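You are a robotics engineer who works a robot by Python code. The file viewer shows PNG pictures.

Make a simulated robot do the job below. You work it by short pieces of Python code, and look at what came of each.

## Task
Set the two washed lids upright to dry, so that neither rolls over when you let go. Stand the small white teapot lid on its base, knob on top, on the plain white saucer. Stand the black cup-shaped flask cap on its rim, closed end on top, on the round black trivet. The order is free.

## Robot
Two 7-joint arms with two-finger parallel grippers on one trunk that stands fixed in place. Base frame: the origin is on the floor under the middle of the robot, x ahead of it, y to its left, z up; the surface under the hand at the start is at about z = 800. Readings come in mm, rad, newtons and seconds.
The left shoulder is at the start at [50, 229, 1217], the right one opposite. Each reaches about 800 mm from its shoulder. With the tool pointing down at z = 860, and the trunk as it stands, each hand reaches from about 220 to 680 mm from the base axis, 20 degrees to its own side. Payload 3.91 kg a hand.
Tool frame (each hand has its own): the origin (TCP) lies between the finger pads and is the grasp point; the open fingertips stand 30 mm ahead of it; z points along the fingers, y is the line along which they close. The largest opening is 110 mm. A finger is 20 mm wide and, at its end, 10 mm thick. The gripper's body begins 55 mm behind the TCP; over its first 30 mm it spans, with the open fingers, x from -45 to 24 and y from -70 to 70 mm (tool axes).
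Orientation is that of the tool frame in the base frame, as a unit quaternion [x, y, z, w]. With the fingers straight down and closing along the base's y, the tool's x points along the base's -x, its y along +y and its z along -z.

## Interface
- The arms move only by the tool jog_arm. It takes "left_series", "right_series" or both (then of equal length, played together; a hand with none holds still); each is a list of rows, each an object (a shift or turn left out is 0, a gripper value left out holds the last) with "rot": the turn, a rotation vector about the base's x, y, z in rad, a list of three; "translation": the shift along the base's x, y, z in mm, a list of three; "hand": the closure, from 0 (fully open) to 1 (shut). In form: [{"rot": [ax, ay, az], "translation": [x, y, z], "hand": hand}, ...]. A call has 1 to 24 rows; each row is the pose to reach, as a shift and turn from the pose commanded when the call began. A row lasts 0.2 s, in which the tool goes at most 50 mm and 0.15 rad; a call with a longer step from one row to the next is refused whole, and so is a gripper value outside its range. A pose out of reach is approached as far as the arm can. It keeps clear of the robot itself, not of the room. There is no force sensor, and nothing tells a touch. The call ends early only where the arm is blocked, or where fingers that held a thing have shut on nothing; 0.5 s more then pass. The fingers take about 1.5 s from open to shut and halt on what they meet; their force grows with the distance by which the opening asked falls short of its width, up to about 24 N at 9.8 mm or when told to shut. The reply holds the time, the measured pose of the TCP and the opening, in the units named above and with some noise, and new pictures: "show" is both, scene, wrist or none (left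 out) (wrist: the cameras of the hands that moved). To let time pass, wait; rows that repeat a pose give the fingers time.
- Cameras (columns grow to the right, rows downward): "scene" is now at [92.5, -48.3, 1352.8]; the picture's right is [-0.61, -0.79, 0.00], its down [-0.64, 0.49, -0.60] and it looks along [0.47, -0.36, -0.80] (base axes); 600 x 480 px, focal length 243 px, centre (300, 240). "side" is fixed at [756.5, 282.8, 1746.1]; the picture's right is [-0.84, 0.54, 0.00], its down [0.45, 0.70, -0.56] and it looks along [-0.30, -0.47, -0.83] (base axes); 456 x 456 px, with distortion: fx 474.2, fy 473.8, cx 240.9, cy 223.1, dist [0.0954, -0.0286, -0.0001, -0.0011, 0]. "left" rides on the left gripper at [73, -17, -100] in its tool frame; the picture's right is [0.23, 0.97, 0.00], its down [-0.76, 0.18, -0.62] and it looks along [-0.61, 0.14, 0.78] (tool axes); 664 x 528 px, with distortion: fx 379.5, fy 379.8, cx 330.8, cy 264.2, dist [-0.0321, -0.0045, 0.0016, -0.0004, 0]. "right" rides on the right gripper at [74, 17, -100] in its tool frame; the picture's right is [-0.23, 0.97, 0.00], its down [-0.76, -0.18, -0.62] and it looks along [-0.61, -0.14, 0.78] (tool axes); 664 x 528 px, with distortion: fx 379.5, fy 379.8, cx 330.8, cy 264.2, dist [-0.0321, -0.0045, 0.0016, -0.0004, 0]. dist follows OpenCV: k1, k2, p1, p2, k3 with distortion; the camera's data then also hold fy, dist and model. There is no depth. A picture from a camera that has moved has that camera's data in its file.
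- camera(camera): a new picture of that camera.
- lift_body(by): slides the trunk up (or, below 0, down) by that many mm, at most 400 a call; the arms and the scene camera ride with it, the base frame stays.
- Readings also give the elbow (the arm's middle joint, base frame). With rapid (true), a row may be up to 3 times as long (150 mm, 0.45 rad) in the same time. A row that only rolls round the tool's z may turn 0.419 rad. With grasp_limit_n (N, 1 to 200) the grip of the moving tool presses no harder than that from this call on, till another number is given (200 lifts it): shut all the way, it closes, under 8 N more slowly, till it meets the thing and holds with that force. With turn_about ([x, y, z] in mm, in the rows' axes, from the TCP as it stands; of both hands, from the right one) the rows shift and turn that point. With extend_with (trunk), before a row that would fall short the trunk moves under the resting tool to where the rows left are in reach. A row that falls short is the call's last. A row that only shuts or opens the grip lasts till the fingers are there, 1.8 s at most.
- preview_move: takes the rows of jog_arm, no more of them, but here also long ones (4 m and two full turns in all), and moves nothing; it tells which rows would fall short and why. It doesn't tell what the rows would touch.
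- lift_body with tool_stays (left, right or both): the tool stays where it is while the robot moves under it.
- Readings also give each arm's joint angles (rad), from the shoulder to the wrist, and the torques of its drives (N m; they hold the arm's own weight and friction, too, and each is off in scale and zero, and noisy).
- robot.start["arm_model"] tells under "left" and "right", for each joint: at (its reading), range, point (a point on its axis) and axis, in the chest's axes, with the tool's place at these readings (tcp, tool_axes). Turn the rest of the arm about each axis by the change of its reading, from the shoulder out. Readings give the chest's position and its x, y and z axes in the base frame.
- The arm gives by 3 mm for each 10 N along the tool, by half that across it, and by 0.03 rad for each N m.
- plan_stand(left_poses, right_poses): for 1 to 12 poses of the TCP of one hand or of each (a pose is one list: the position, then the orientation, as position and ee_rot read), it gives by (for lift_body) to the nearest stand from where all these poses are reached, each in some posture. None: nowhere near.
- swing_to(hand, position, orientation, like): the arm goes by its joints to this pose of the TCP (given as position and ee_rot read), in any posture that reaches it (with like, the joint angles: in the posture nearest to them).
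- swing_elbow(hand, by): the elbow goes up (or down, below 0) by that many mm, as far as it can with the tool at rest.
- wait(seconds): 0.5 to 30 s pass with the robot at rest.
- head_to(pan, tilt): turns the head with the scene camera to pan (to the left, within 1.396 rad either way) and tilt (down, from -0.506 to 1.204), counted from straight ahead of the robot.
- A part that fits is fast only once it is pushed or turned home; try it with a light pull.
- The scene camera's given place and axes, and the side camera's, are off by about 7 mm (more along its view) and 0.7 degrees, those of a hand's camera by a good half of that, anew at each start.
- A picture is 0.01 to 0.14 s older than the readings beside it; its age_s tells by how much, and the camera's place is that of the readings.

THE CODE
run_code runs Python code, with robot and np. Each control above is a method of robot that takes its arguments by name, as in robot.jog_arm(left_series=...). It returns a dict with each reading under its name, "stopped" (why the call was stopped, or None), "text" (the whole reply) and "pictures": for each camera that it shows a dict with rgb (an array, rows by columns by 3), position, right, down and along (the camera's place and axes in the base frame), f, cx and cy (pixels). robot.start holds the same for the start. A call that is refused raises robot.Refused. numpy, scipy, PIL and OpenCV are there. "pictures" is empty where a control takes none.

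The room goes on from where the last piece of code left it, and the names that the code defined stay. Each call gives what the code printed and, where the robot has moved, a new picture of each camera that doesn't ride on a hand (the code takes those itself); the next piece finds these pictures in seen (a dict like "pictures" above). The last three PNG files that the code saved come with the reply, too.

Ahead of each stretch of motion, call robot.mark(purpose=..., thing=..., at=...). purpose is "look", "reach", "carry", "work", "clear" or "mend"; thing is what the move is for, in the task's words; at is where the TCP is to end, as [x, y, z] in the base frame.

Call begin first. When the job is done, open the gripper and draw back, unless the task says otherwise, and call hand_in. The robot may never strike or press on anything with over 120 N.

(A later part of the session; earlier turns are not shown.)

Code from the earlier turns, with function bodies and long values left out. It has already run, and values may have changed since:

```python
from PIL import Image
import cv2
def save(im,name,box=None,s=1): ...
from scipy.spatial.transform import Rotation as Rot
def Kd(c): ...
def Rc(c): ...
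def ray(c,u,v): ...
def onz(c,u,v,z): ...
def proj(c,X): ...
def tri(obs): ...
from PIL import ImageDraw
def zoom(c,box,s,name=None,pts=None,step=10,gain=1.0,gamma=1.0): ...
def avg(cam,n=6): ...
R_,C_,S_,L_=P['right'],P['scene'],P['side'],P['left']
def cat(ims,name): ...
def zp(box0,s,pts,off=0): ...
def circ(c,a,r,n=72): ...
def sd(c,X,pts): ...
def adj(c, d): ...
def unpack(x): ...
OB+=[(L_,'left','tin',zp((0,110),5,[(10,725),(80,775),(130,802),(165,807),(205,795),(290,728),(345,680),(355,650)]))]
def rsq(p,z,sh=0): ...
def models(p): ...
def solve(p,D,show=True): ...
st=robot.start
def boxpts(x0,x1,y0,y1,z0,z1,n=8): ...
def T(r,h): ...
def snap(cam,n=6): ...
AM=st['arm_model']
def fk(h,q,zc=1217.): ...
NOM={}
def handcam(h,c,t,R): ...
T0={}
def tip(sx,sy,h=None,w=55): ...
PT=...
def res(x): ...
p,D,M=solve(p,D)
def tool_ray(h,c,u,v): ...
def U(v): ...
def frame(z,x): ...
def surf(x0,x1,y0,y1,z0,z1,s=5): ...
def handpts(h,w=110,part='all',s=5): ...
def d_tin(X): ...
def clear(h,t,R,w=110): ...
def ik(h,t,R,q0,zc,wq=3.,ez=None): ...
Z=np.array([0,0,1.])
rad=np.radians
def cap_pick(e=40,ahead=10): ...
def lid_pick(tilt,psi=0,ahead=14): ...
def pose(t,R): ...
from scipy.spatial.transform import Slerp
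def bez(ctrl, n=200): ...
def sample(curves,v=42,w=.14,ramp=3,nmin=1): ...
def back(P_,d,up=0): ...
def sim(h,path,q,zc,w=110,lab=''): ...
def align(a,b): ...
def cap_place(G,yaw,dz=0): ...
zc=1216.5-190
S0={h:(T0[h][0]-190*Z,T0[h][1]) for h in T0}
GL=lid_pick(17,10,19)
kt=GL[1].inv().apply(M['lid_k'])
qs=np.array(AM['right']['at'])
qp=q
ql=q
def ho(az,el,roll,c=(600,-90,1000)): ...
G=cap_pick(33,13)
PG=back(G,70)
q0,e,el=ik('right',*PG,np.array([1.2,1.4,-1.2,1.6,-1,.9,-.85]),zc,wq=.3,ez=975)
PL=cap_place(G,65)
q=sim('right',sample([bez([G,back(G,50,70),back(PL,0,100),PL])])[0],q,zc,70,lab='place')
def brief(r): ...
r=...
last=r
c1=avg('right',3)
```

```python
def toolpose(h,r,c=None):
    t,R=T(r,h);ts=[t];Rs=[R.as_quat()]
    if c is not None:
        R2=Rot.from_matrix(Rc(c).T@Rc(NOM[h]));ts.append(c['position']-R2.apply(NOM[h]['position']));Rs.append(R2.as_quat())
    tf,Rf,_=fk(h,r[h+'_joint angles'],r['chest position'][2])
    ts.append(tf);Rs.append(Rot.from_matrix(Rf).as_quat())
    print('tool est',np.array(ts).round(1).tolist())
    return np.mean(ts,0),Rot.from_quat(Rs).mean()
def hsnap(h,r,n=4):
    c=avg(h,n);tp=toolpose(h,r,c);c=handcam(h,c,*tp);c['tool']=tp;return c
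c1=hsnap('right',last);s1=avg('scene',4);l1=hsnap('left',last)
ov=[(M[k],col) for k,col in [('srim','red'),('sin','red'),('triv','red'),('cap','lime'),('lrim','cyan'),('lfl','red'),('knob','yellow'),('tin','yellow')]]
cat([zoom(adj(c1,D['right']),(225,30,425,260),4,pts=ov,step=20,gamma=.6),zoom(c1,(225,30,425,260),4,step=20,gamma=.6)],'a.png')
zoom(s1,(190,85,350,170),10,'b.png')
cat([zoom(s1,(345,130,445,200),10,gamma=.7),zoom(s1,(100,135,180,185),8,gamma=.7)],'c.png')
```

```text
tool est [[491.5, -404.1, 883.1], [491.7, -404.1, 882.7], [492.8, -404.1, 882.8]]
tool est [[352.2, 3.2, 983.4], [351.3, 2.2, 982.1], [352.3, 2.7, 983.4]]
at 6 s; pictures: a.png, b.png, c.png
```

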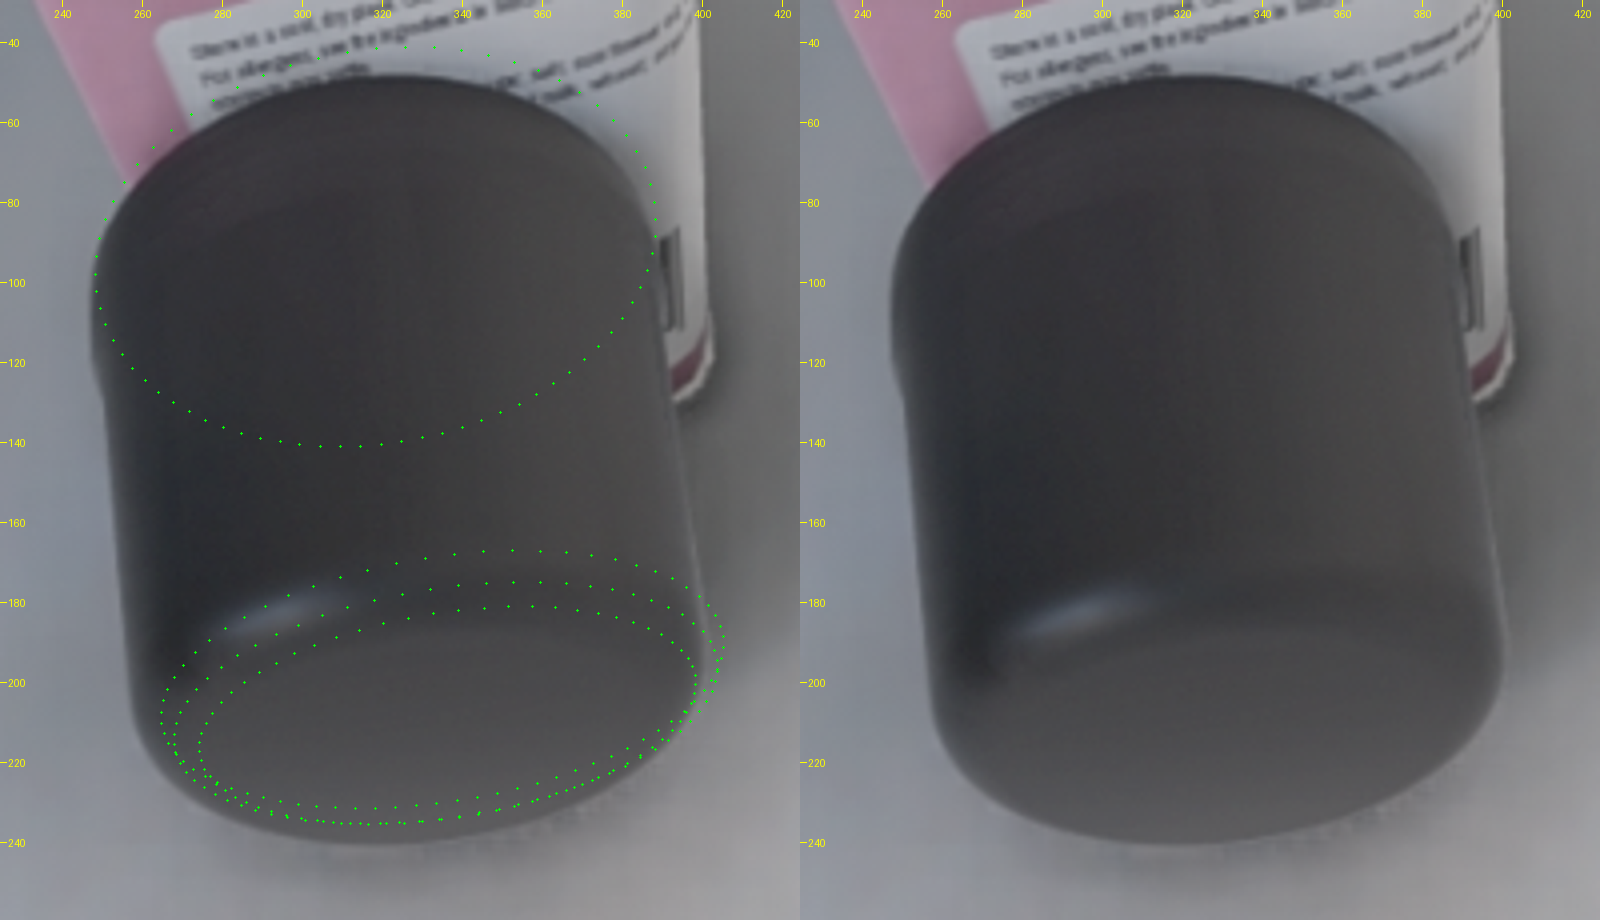

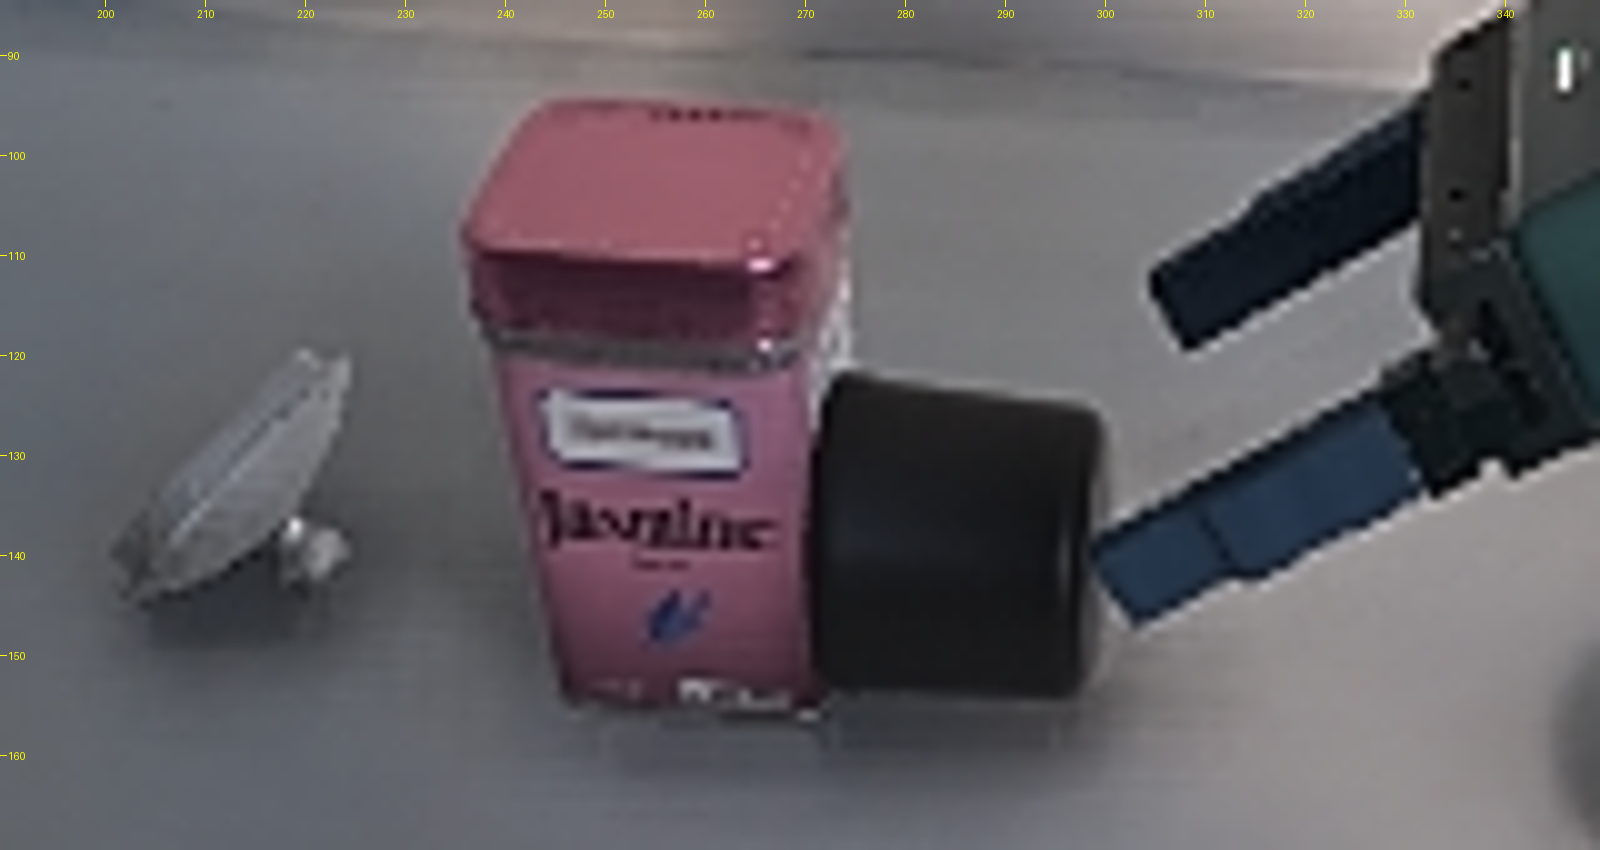

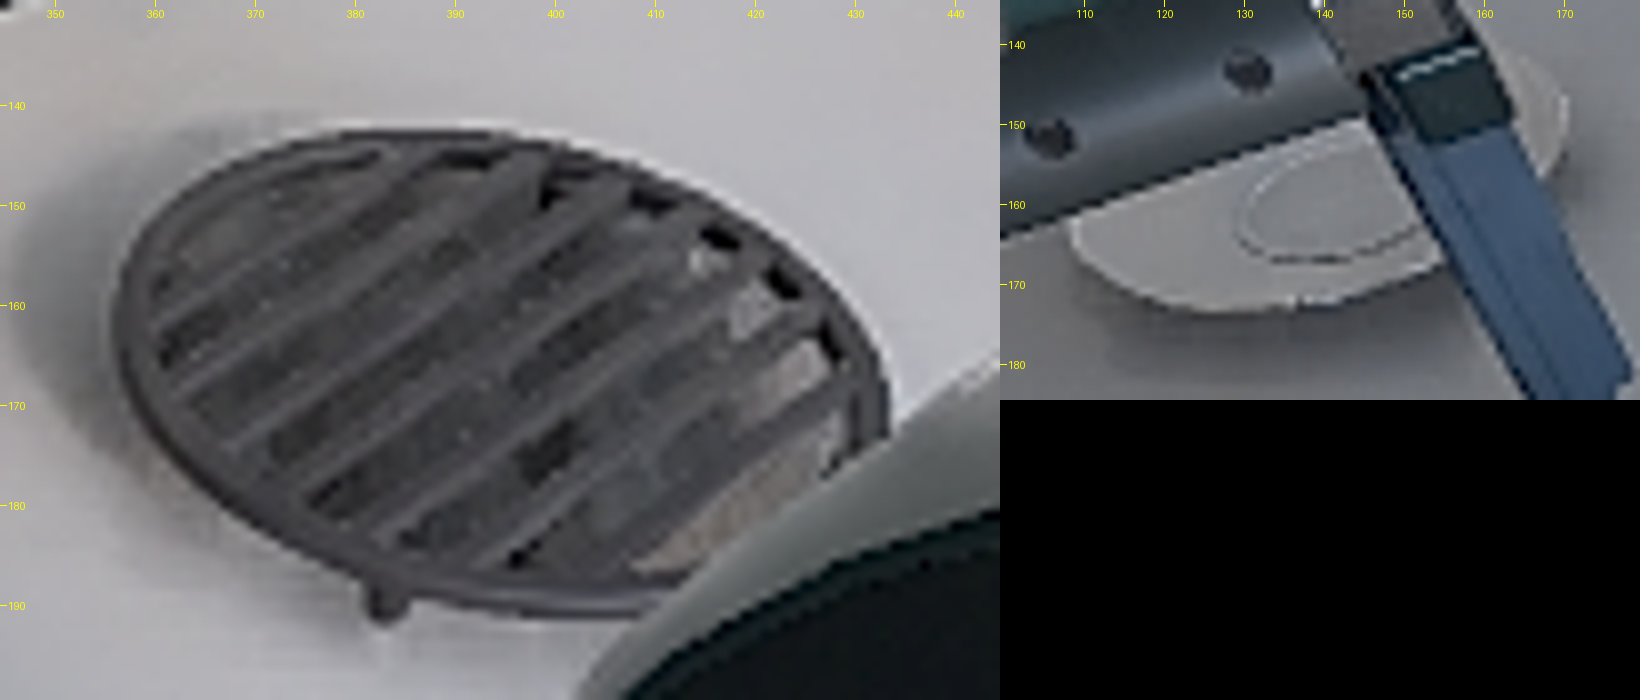

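```python
OB+=[(c1,'right','cap',zp((225,30),4,[(891,300),(900,240),(935,180),(1000,127),(1080,90),(1180,75),(1280,88),(1360,125),(1420,180),(1453,250),(1503,640),(1495,700),(1450,760),(1370,810),(1280,836),(1180,845),(1080,833),(1000,800),(950,755),(930,700)],800))]
OB+=[(s1,'scene','cap',zp((190,85),10,[(845,369),(1085,406),(1108,450),(1110,560),(1098,660),(1070,699),(830,694),(808,640),(806,520),(820,410)]))]
OB+=[(s1,'scene','tin',zp((190,85),10,[(461,235),(500,160),(550,102),(650,100),(780,106),(835,120),(848,160),(474,310)]))]
OB+=[(s1,'scene','lbody',zp((190,85),10,[(110,552),(200,453),(303,348),(349,357),(345,415),(312,478),(250,548),(190,587),(130,603)]))]
OB+=[(s1,'scene','triv',zp((345,130),10,[(111,325),(135,240),(210,172),(320,135),(430,127),(560,141),(700,192),(820,278),(880,360),(890,420),(140,420),(220,510),(330,575),(480,614),(600,620)]))]
OB+=[(s1,'scene','srim',zp((100,135),8,[(1070,235),(1110,282),(1210,313),(1320,303),(1430,270),(1568,115),(1545,65)],1000))]
OB+=[(s1,'scene','sin',zp((100,135),8,[(1238,220),(1270,255),(1320,260),(1400,238),(1270,175),(1340,146)],1000))]
def tipat(sx,sy,h,tp,w=55):
    return lambda p: tp[0]+tp[1].apply([sx*p['fw'],sy*(w+p['fy']),p['fz']])+[p[h[0]+'o'+a] for a in 'xyz']
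PT+=[(s1,'scene',tipat(-1,1,'right',c1['tool']),zp((190,85),10,[(1188,356)])[0],.7)]
p,D,M=solve(p,D)
print(proj(adj(s1,D['scene']),PT[-1][2](p))-PT[-1][3])
CMD={'right':(PG[0]+[0,0,.5],PG[1]),'left':(T0['left'][0]-189.5*Z,T0['left'][1])}
def rows(h,path,hand=None):
    t0,R0=CMD[h];o=[]
    for i,(t,R) in enumerate(path):
        d={'translation':(t-t0).tolist(),'rot':(R*R0.inv()).as_rotvec().tolist()}
        if hand is not None: d['hand']=float(hand[i] if np.ndim(hand) else hand)
        o.append(d)
    return o
def run(right=None,left=None,rh=None,lh=None,**kw):
    global last
    a={}
    if right is not None:a['right_series']=rows('right',right,rh)
    if left is not None:a['left_series']=rows('left',left,lh)
    r=last=robot.jog_arm(**a,**kw)
    print('stopped',r['stopped'],'t',r['t'],'chest',r['chest position'][2],[ (k,r[k]) for k in r if k not in st])
    for h,pa in(('right',right),('left',left)):
        if pa is None: continue
        CMD[h]=pa[-1];t,R=T(r,h)
        print(h,t,'err',t-pa[-1][0],np.degrees((R*pa[-1][1].inv()).as_rotvec()),'w',r[h+'_gripper_width'],'q',r[h+'_joint angles'],'tau',r[h+'_joint torques'],'elbow',r[h+'_elbow'])
    return r
G=cap_pick(33,13);PL=cap_place(G,65)
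print(G[0],clear('right',*G,70),PL[0])
print(robot.preview_move(right_series=rows('right',[G]+sample([bez([G,back(G,50,70),back(PL,0,100),PL])])[0]))['text'])
zoom(adj(c1,D['right']),(225,30,425,260),4,'a.png',pts=[(M['cap'],'lime')],step=20,gamma=.6)
```

```text
tz 800.76±0.90; sx 720.09±1.27; sy -49.86±0.83; sh 19.15±1.08; sr 69.39±0.30; sih 4.67±1.11; sir 31.39±0.33; tx 328.55±0.78; ty -514.37±1.19; th 17.13±1.46; tr 88.85±0.38; cx 538.37±0.46; cy -352.95±0.51; cyaw 0.78±0.01; cr1 36.30±0.22; cr2 33.80±0.22; cL 64.70±0.45; lx 686.97±0.97; ly -226.49±0.80; lyaw -2.54±0.02; ltilt 0.73±0.01; lR 42.91±0.40; lfr 37.68±0.54; lfh 7.22±0.85; ldh 14.64±1.09; lkh 27.99±0.86; lkr 10.37±0.76; nx 593.80±0.81; ny -310.73±0.63; nh 114.60±0.75; nw 37.50±0.25; nyaw 0.78±0.02; fw 9.68±0.12; fy 0.18±0.27; fz 30.19±0.58; lox 0.12±1.29; loy -0.66±1.00; loz 0.65±1.22; rox -0.01±1.09; roy 0.37±1.22; roz -0.06±1.03
[[ 0.9  0.9 -2.3  1.3 -0.5  0.3]
 [-0.4  0.1  0.7  0.2  0.2  0.1]
 [ 1.9 -2.5 -1.9 -0.8 -0.8 -0.6]
 [ 0.7  0.5  0.6 -1.4 -0.2  0.5]]
[('left', 'srim', 0.26), ('left', 'sin', 0.19), ('side', 'srim', 0.39), ('side', 'sin', 0.33), ('scene', 'srim', 0.28), ('right', 'triv', 1.2), ('side', 'triv', 0.3), ('scene', 'triv', 0.26), ('right', 'cap', 0.33), ('scene', 'cap', 0.41), ('side', 'cap', 0.34), ('left', 'cap', 0.44), ('side', 'lrim', 0.2), ('side', 'lfl', 0.45), ('right', 'lbody', 0.52), ('right', 'lfl', 0.52), ('right', 'knob', 0.33), ('scene', 'lbody', 0.41), ('scene', 'knob', 0.25), ('right', 'tin', 0.55), ('scene', 'tin', 0.36), ('side', 'tin', 0.44), ('left', 'tin', 0.66), ('right', 'cap', 1.07), ('scene', 'cap', 0.38), ('scene', 'tin', 0.33), ('scene', 'lbody', 0.37), ('scene', 'triv', 0.3), ('scene', 'srim', 0.29), ('scene', 'sin', 0.3)]
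[[ 0.16 -0.34]]
[ 530.64 -360.64  842.89] {'tin': np.float64(11.8), 'table': np.float64(17.4)} [ 325.99 -507.29  860.83]
every row is in reach
at 6 s; pictures: scene, side, a.png
```

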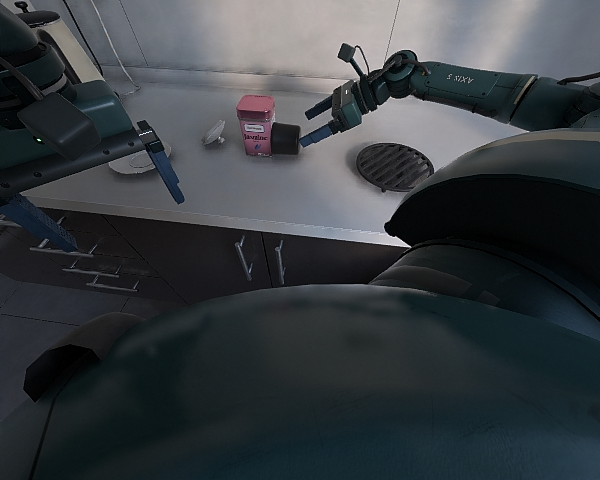

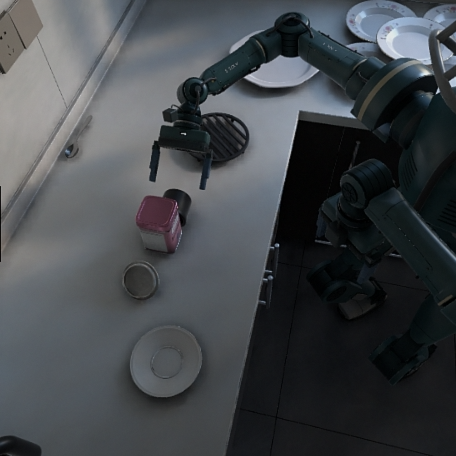

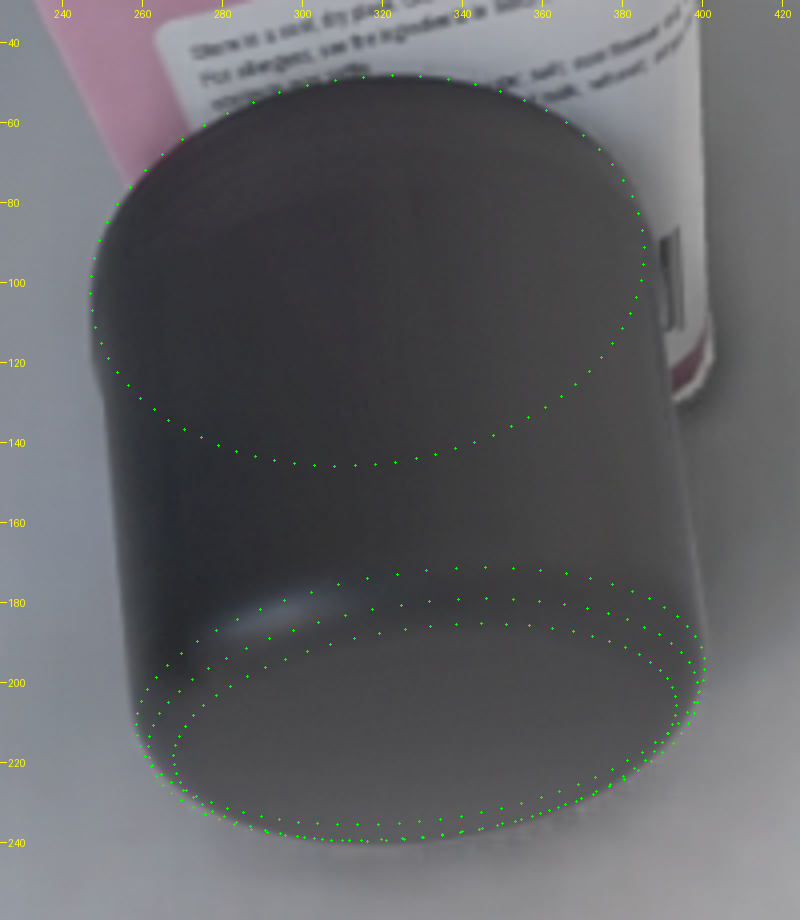

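```python
robot.mark(purpose='reach',thing='black cup-shaped flask cap',at=G[0].round(1).tolist())
pa=sample([bez([CMD['right'],G])],v=25)[0]
hs=list(np.linspace(0.05,0.2,len(pa)))
r=run(right=pa+[G],rh=hs+[1.0],grasp_limit_n=18)
c2=hsnap('right',last);s2=avg('scene',3)
cat([zoom(adj(c2,D['right']),(170,50,500,380),3,pts=[(M['cap'],'lime')],step=20,gamma=.6),zoom(adj(s2,D['scene']),(230,85,330,170),8,pts=[(M['cap'],'lime')],gamma=.7)],'a.png')
```

```text
stopped None t 8.1 chest 1026.4 [("right joints allow a turn about the tool's z of", [4.014, -2.094])]
right [ 530.7 -360.7  843.5] err [ 0.06 -0.06  0.61] [ 0.06 -0.38 -0.09] w 73.1 q [0.862, 1.342, -0.984, 1.63, -0.99, 0.682, -0.923] tau [9.79, 6.63, 7.6, 0.7, 0.46, -0.42, -0.06] elbow [123.7, -526.1, 978.0]
tool est [[530.7, -360.7, 843.5], [530.5, -360.1, 843.1], [530.6, -360.5, 843.1]]
at 8 s; pictures: scene, side, a.png
```

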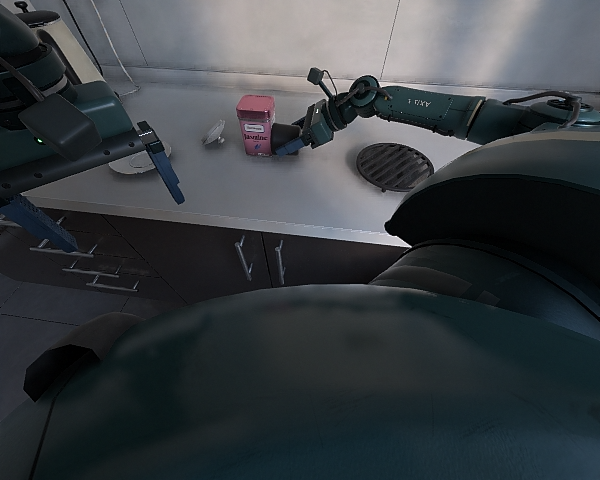

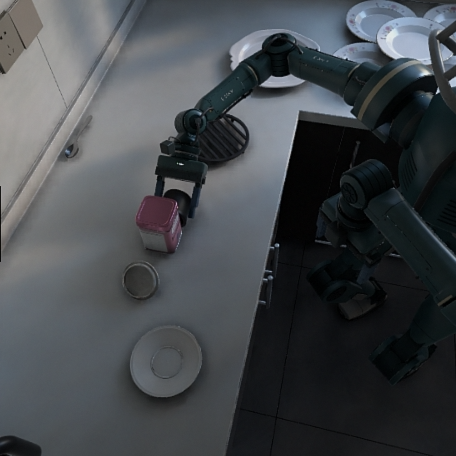

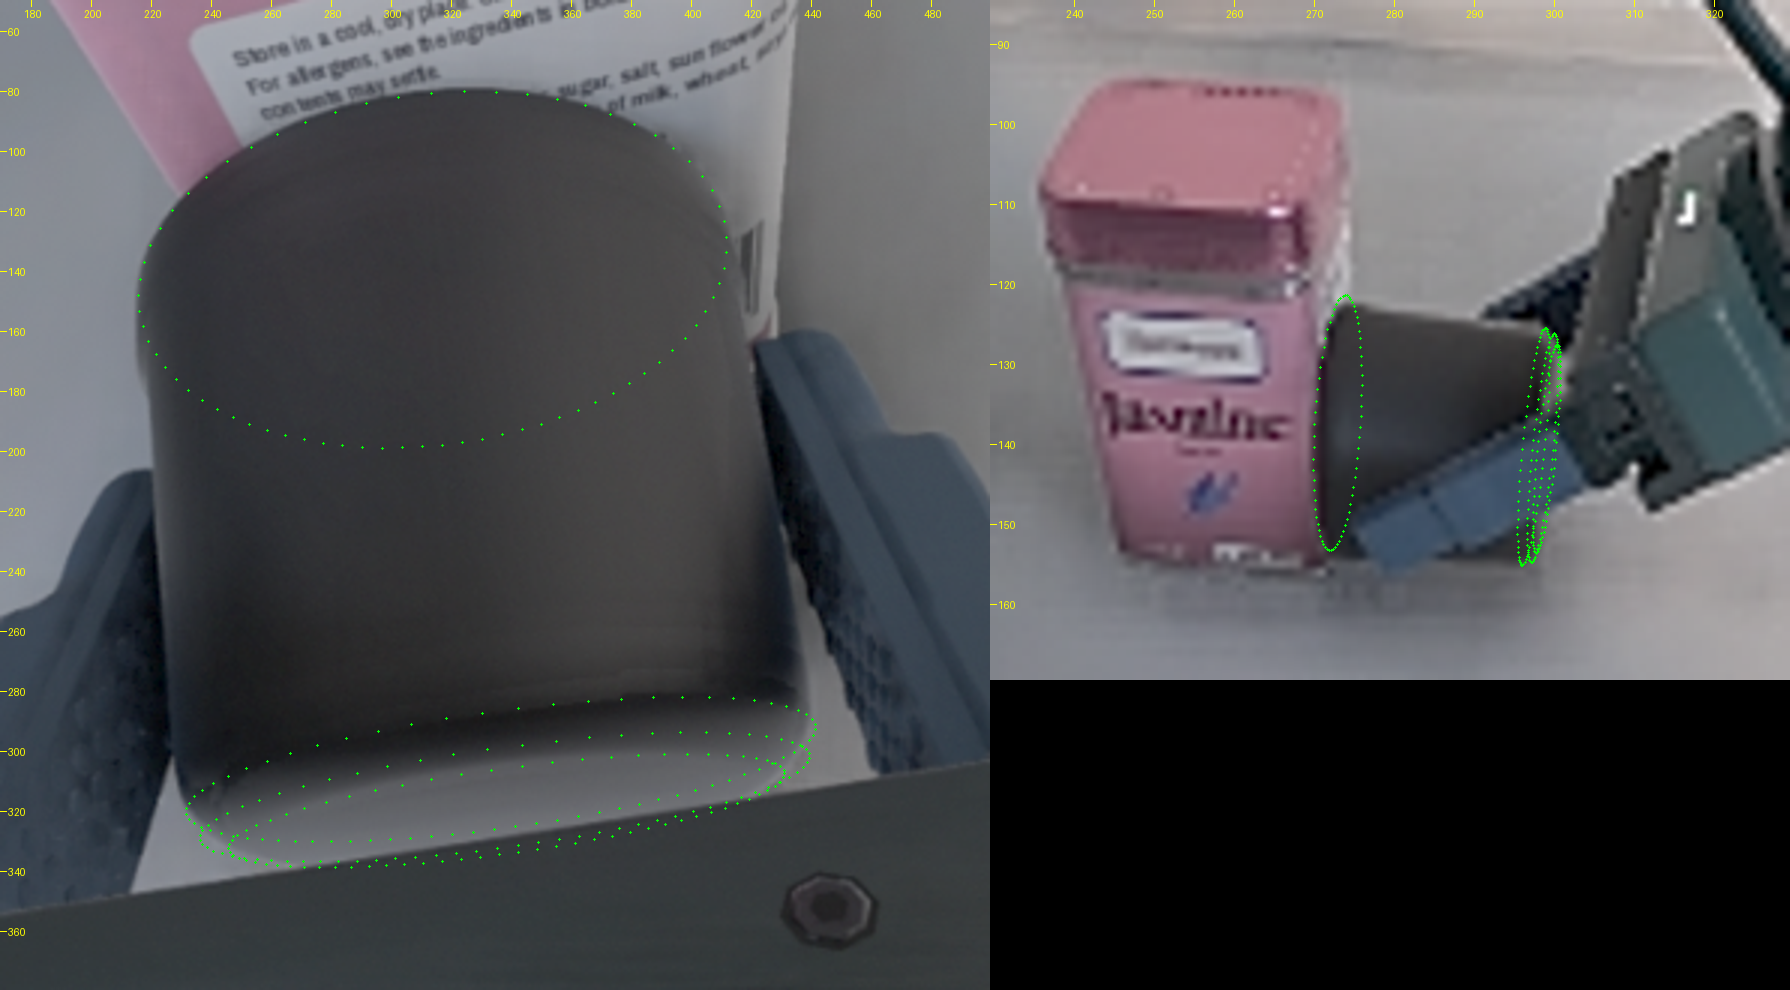

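```python
c2=hsnap('right',last)
k=adj(NOM['right'],D['right']);k['rgb']=c2['rgb']
X=np.array([[sx*9.7,sy*73.1/2,z] for sx in(1,0,-1) for sy in(1,-1) for z in np.arange(30,-30,-5)])
cat([zoom(k,(180,150,270,350),5,pts=[(X,'red')],step=20,gamma=.5,gain=1.5),zoom(k,(390,130,480,330),5,pts=[(X,'red')],step=20,gamma=.5,gain=1.5)],'a.png')
```

```text
tool est [[530.7, -360.7, 843.5], [530.5, -360.1, 843.1], [530.6, -360.5, 843.1]]
at 8 s; pictures: a.png
```

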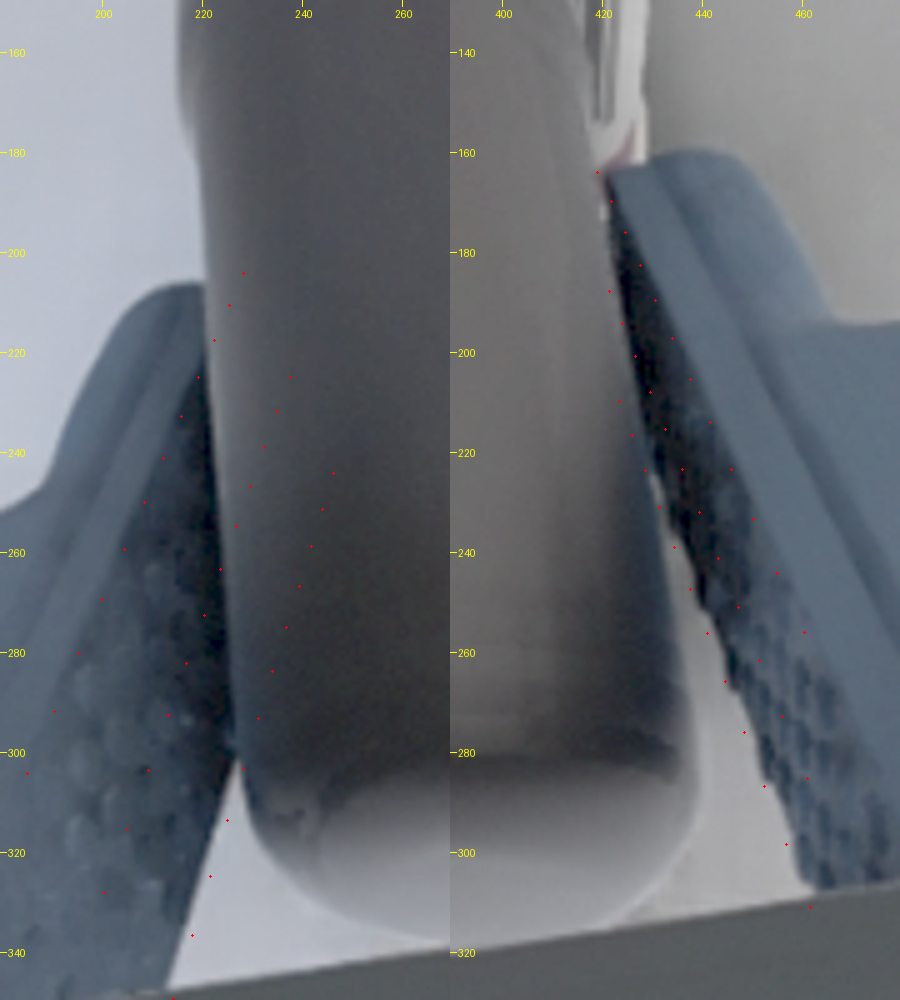

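```python
PL=cap_place(G,65);PH=back(PL,0,18)
pa=sample([bez([G,back(G,40,60),back(PL,0,110),PH])])[0]
capT=G[1].inv().apply(M['cap']-G[0])
print([(round(d_tin(R.apply(capT)+t)),round((R.apply(capT)+t)[:,2].min()-p['tz'])) for t,R in pa])
robot.mark(purpose='carry',thing='black cup-shaped flask cap',at=PL[0].round(1).tolist())
r=run(right=pa)
c3=hsnap('right',last);s3=avg('scene',3);d3=avg('side',3)
t,R=c3['tool'];ov=[(R.apply(capT)+t,'lime'),(M['triv'],'red')]
zoom(adj(c3,D['right']),(0,0,664,400),2,'a.png',pts=ov,step=50,gamma=.6)
cat([zoom(adj(s3,D['scene']),(340,90,450,200),8,pts=ov,gamma=.6),zoom(adj(d3,D['side']),(165,70,275,180),8,pts=ov,gamma=.6)],'b.png')
```

```text
[(3, 10), (18, 26), (34, 38), (51, 46), (67, 52), (84, 56), (101, 60), (118, 63), (136, 66), (154, 68), (172, 70), (191, 71), (210, 71), (230, 68), (246, 61), (257, 46), (258, 35)]
stopped None t 12.0 chest 1026.4 [("right joints allow a turn about the tool's z of", [4.363, -1.571])]
right [ 325.  -507.   877.6] err [-0.99  0.29 -1.23] [0.16 0.15 0.1 ] w 73.0 q [0.972, 1.768, -1.011, 2.264, -2.108, 1.595, -1.372] tau [4.19, 6.28, 6.23, -0.46, -0.68, 0.22, -0.11] elbow [17.7, -535.5, 1058.9]
tool est [[325.0, -507.0, 877.6], [325.7, -506.2, 877.7], [325.5, -506.7, 878.1]]
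at 12 s; pictures: scene, side, a.png, b.png
```

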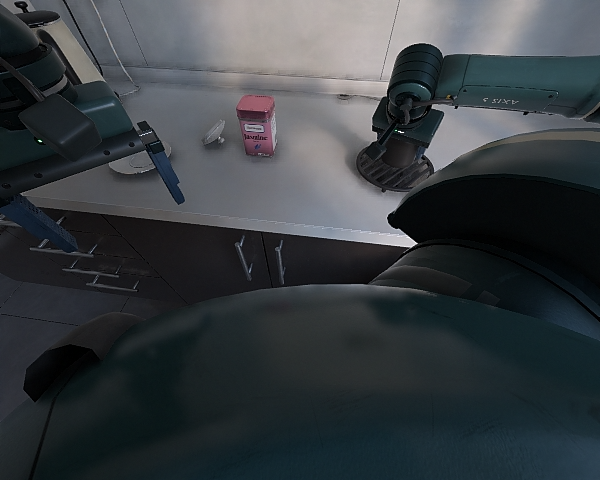

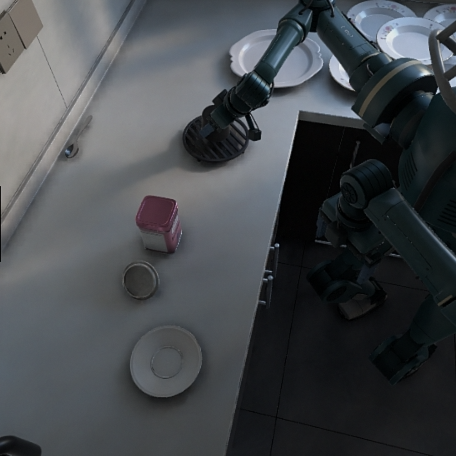

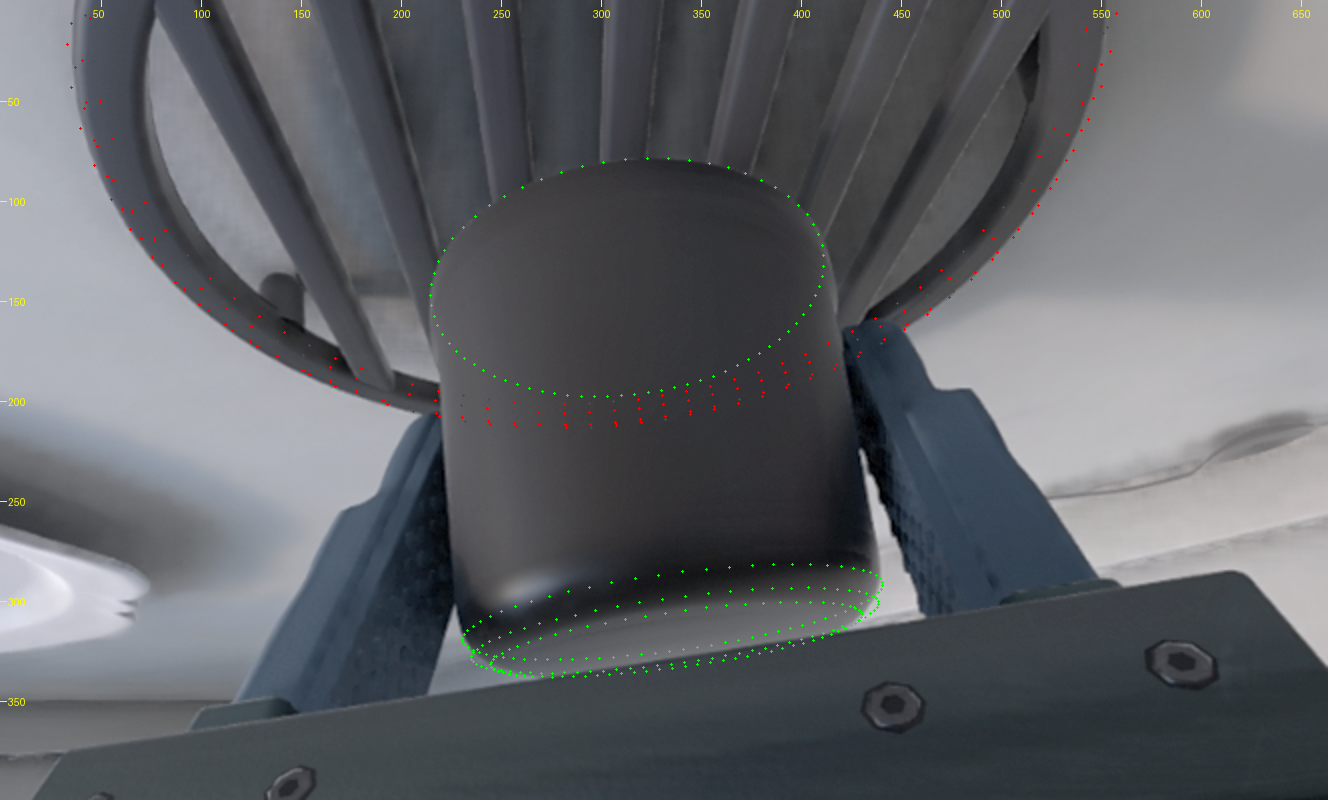

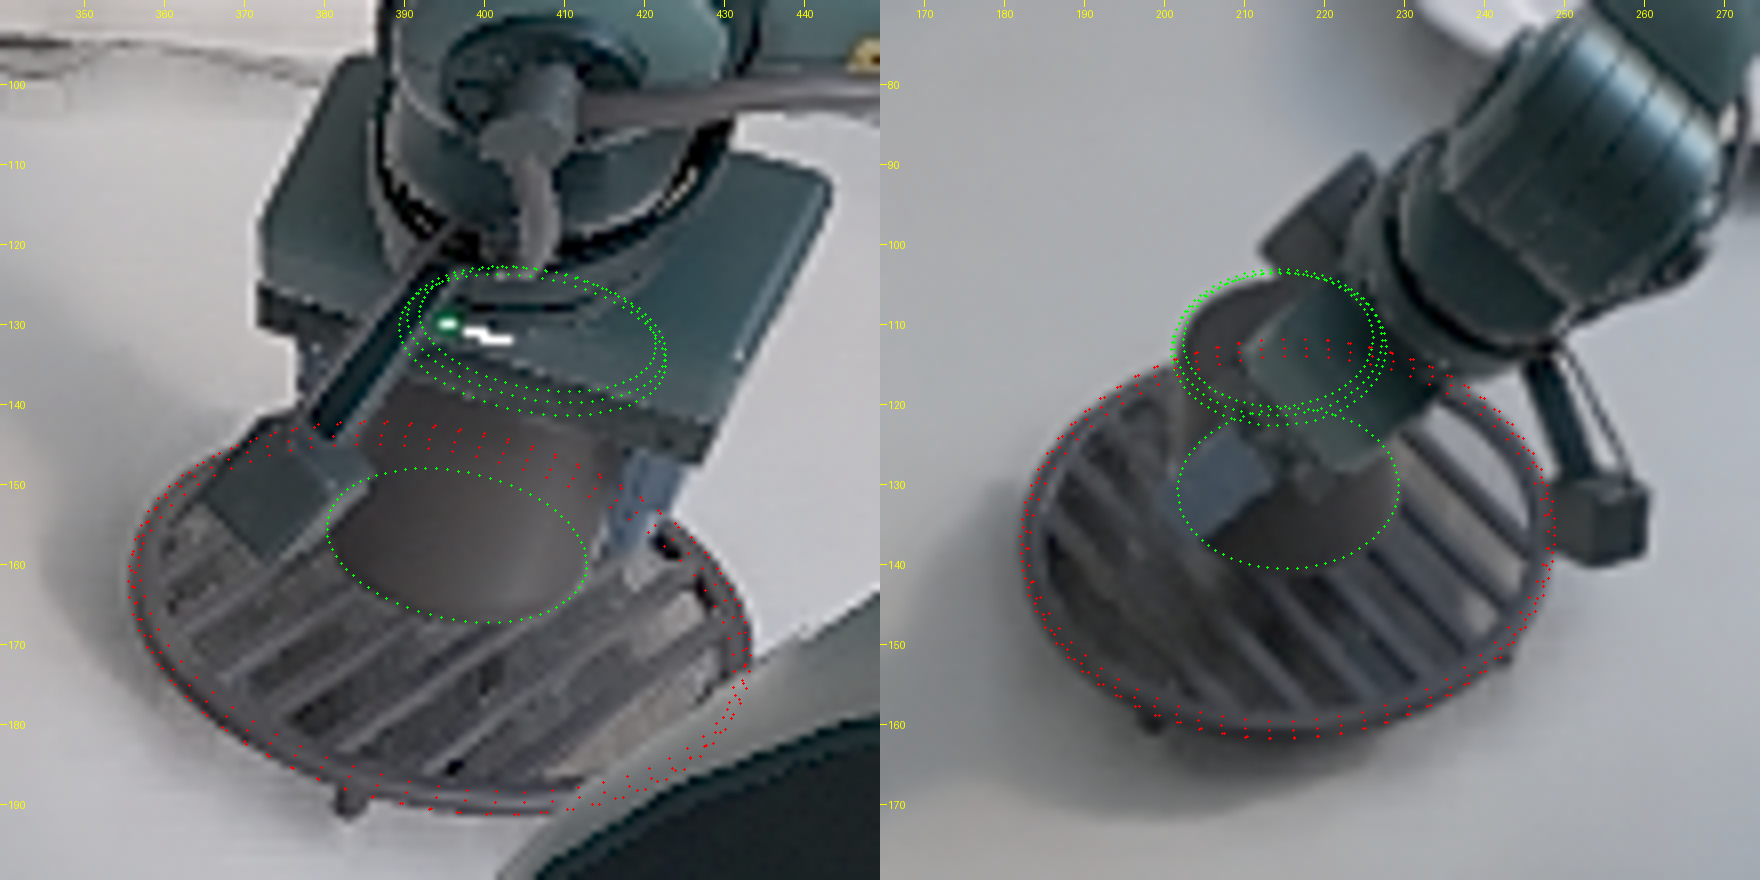

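```python
def rect(c,cen,z,yaw,half=100,s=4,gamma=.6,gain=1.5):
    g=np.arange(-half,half,1/s);a,b=np.meshgrid(g,-g)
    X=np.stack([cen[0]+a*np.cos(yaw)-b*np.sin(yaw),cen[1]+a*np.sin(yaw)+b*np.cos(yaw),a*0+z],-1)
    Y=(X-c['position'])@Rc(c).T;x=Y[...,0]/Y[...,2];y=Y[...,1]/Y[...,2];K,d=Kd(c);r2=x*x+y*y;f=1+d[0]*r2+d[1]*r2**2
    u=(x*f+2*d[2]*x*y+d[3]*(r2+2*x*x))*K[0,0]+K[0,2];v=(y*f+d[2]*(r2+2*y*y)+2*d[3]*x*y)*K[1,1]+K[1,2]
    im=cv2.remap(c['rgb'],u.astype('f'),v.astype('f'),cv2.INTER_CUBIC)
    return (np.clip(im/255*gain,0,1)**gamma*255).astype(np.uint8)
k3=adj(c3,D['right']);z=p['tz']+p['th']
d=onz(k3,300,78,z)-onz(k3,302,0,z);yaw=np.arctan2(d[1],d[0]);print(np.degrees(yaw),z,k3['position'])
ims=[Image.fromarray(rect(c,[p['tx'],p['ty']],z,yaw,s=3)) for c in(k3,adj(R_,D['right']),adj(S_,D['side']))]
for I in ims:
    dr=ImageDraw.Draw(I)
    for y in range(0,600,30):
        for x in range(0,600,30): dr.point([x,y],fill='red')
cat(ims,'a.png')
```

```text
-86.18085418599946 817.8825689854704 [ 303.29 -392.35  917.66]
at 12 s; pictures: a.png
```

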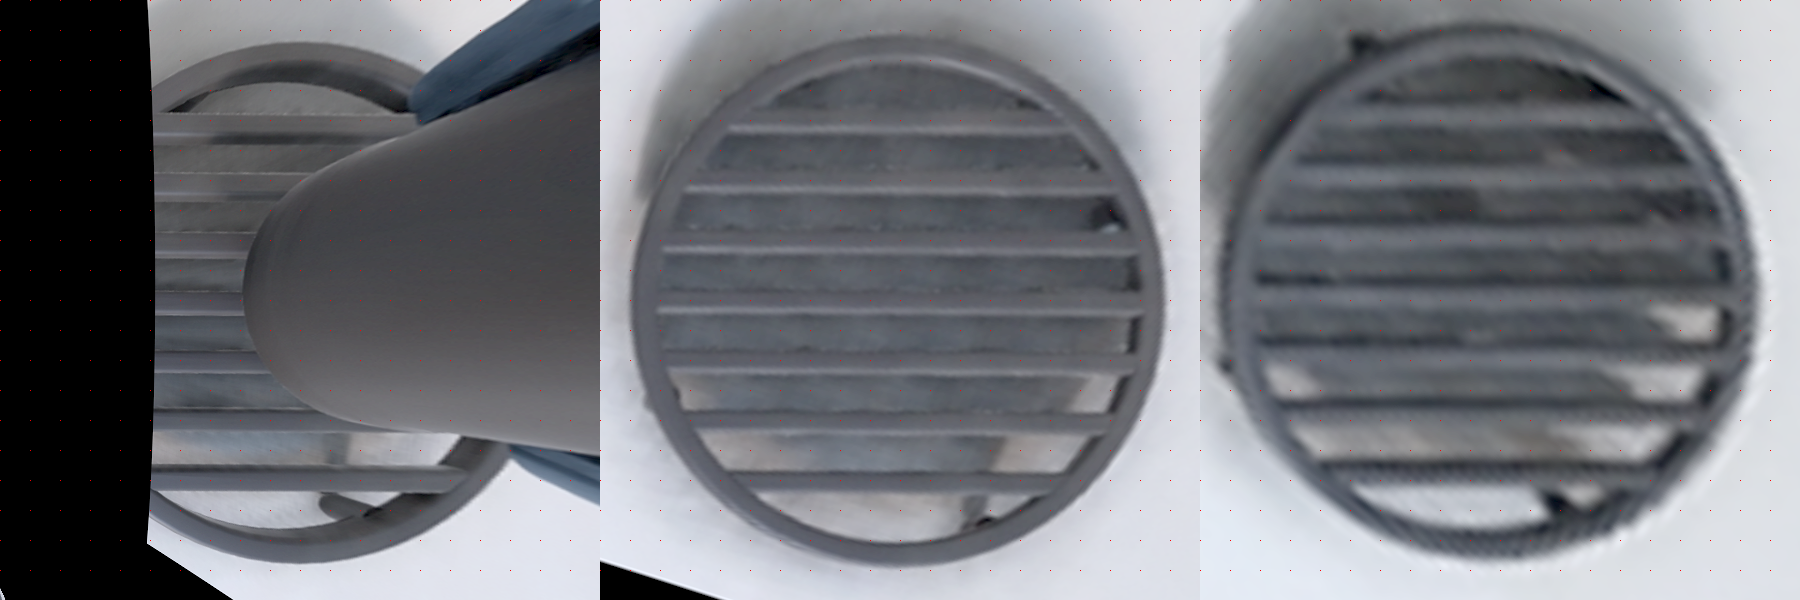

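```python
PL2=back(PL,0,-1.8)
r=run(right=sample([bez([CMD['right'],PL2])],v=9,ramp=2)[0])
c4=hsnap('right',last)
t,R=c4['tool'];print((R.apply(capT)+t)[:72,2].min(),(R.apply(capT)+t)[:72,2].max());ov=[(R.apply(capT)+t,'lime')]
zoom(adj(c4,D['right']),(130,0,530,360),3,'a.png',pts=ov,step=50,gamma=.6,gain=1.4)
cat([Image.fromarray(rect(c,[p['tx'],p['ty']],816,yaw,s=4)) for c in(k3,adj(c4,D['right']))],'b.png')
```

```text
stopped None t 13.2 chest 1026.5 [("right joints allow a turn about the tool's z of", [4.363, -1.745])]
right [ 326.  -507.3  861.9] err [ 0.01 -0.01  2.87] [ 0.37 -0.04 -0.08] w 73.0 q [0.941, 1.763, -1.044, 2.257, -2.145, 1.552, -1.342] tau [2.4, 4.86, 4.14, 0.12, 0.01, -0.03, 0.05] elbow [21.2, -538.2, 1058.8]
tool est [[326.0, -507.3, 861.9], [325.4, -507.6, 862.1], [326.4, -508.3, 861.6]]
818.6440729141859 819.072297488445
at 13 s; pictures: scene, side, a.png, b.png
```

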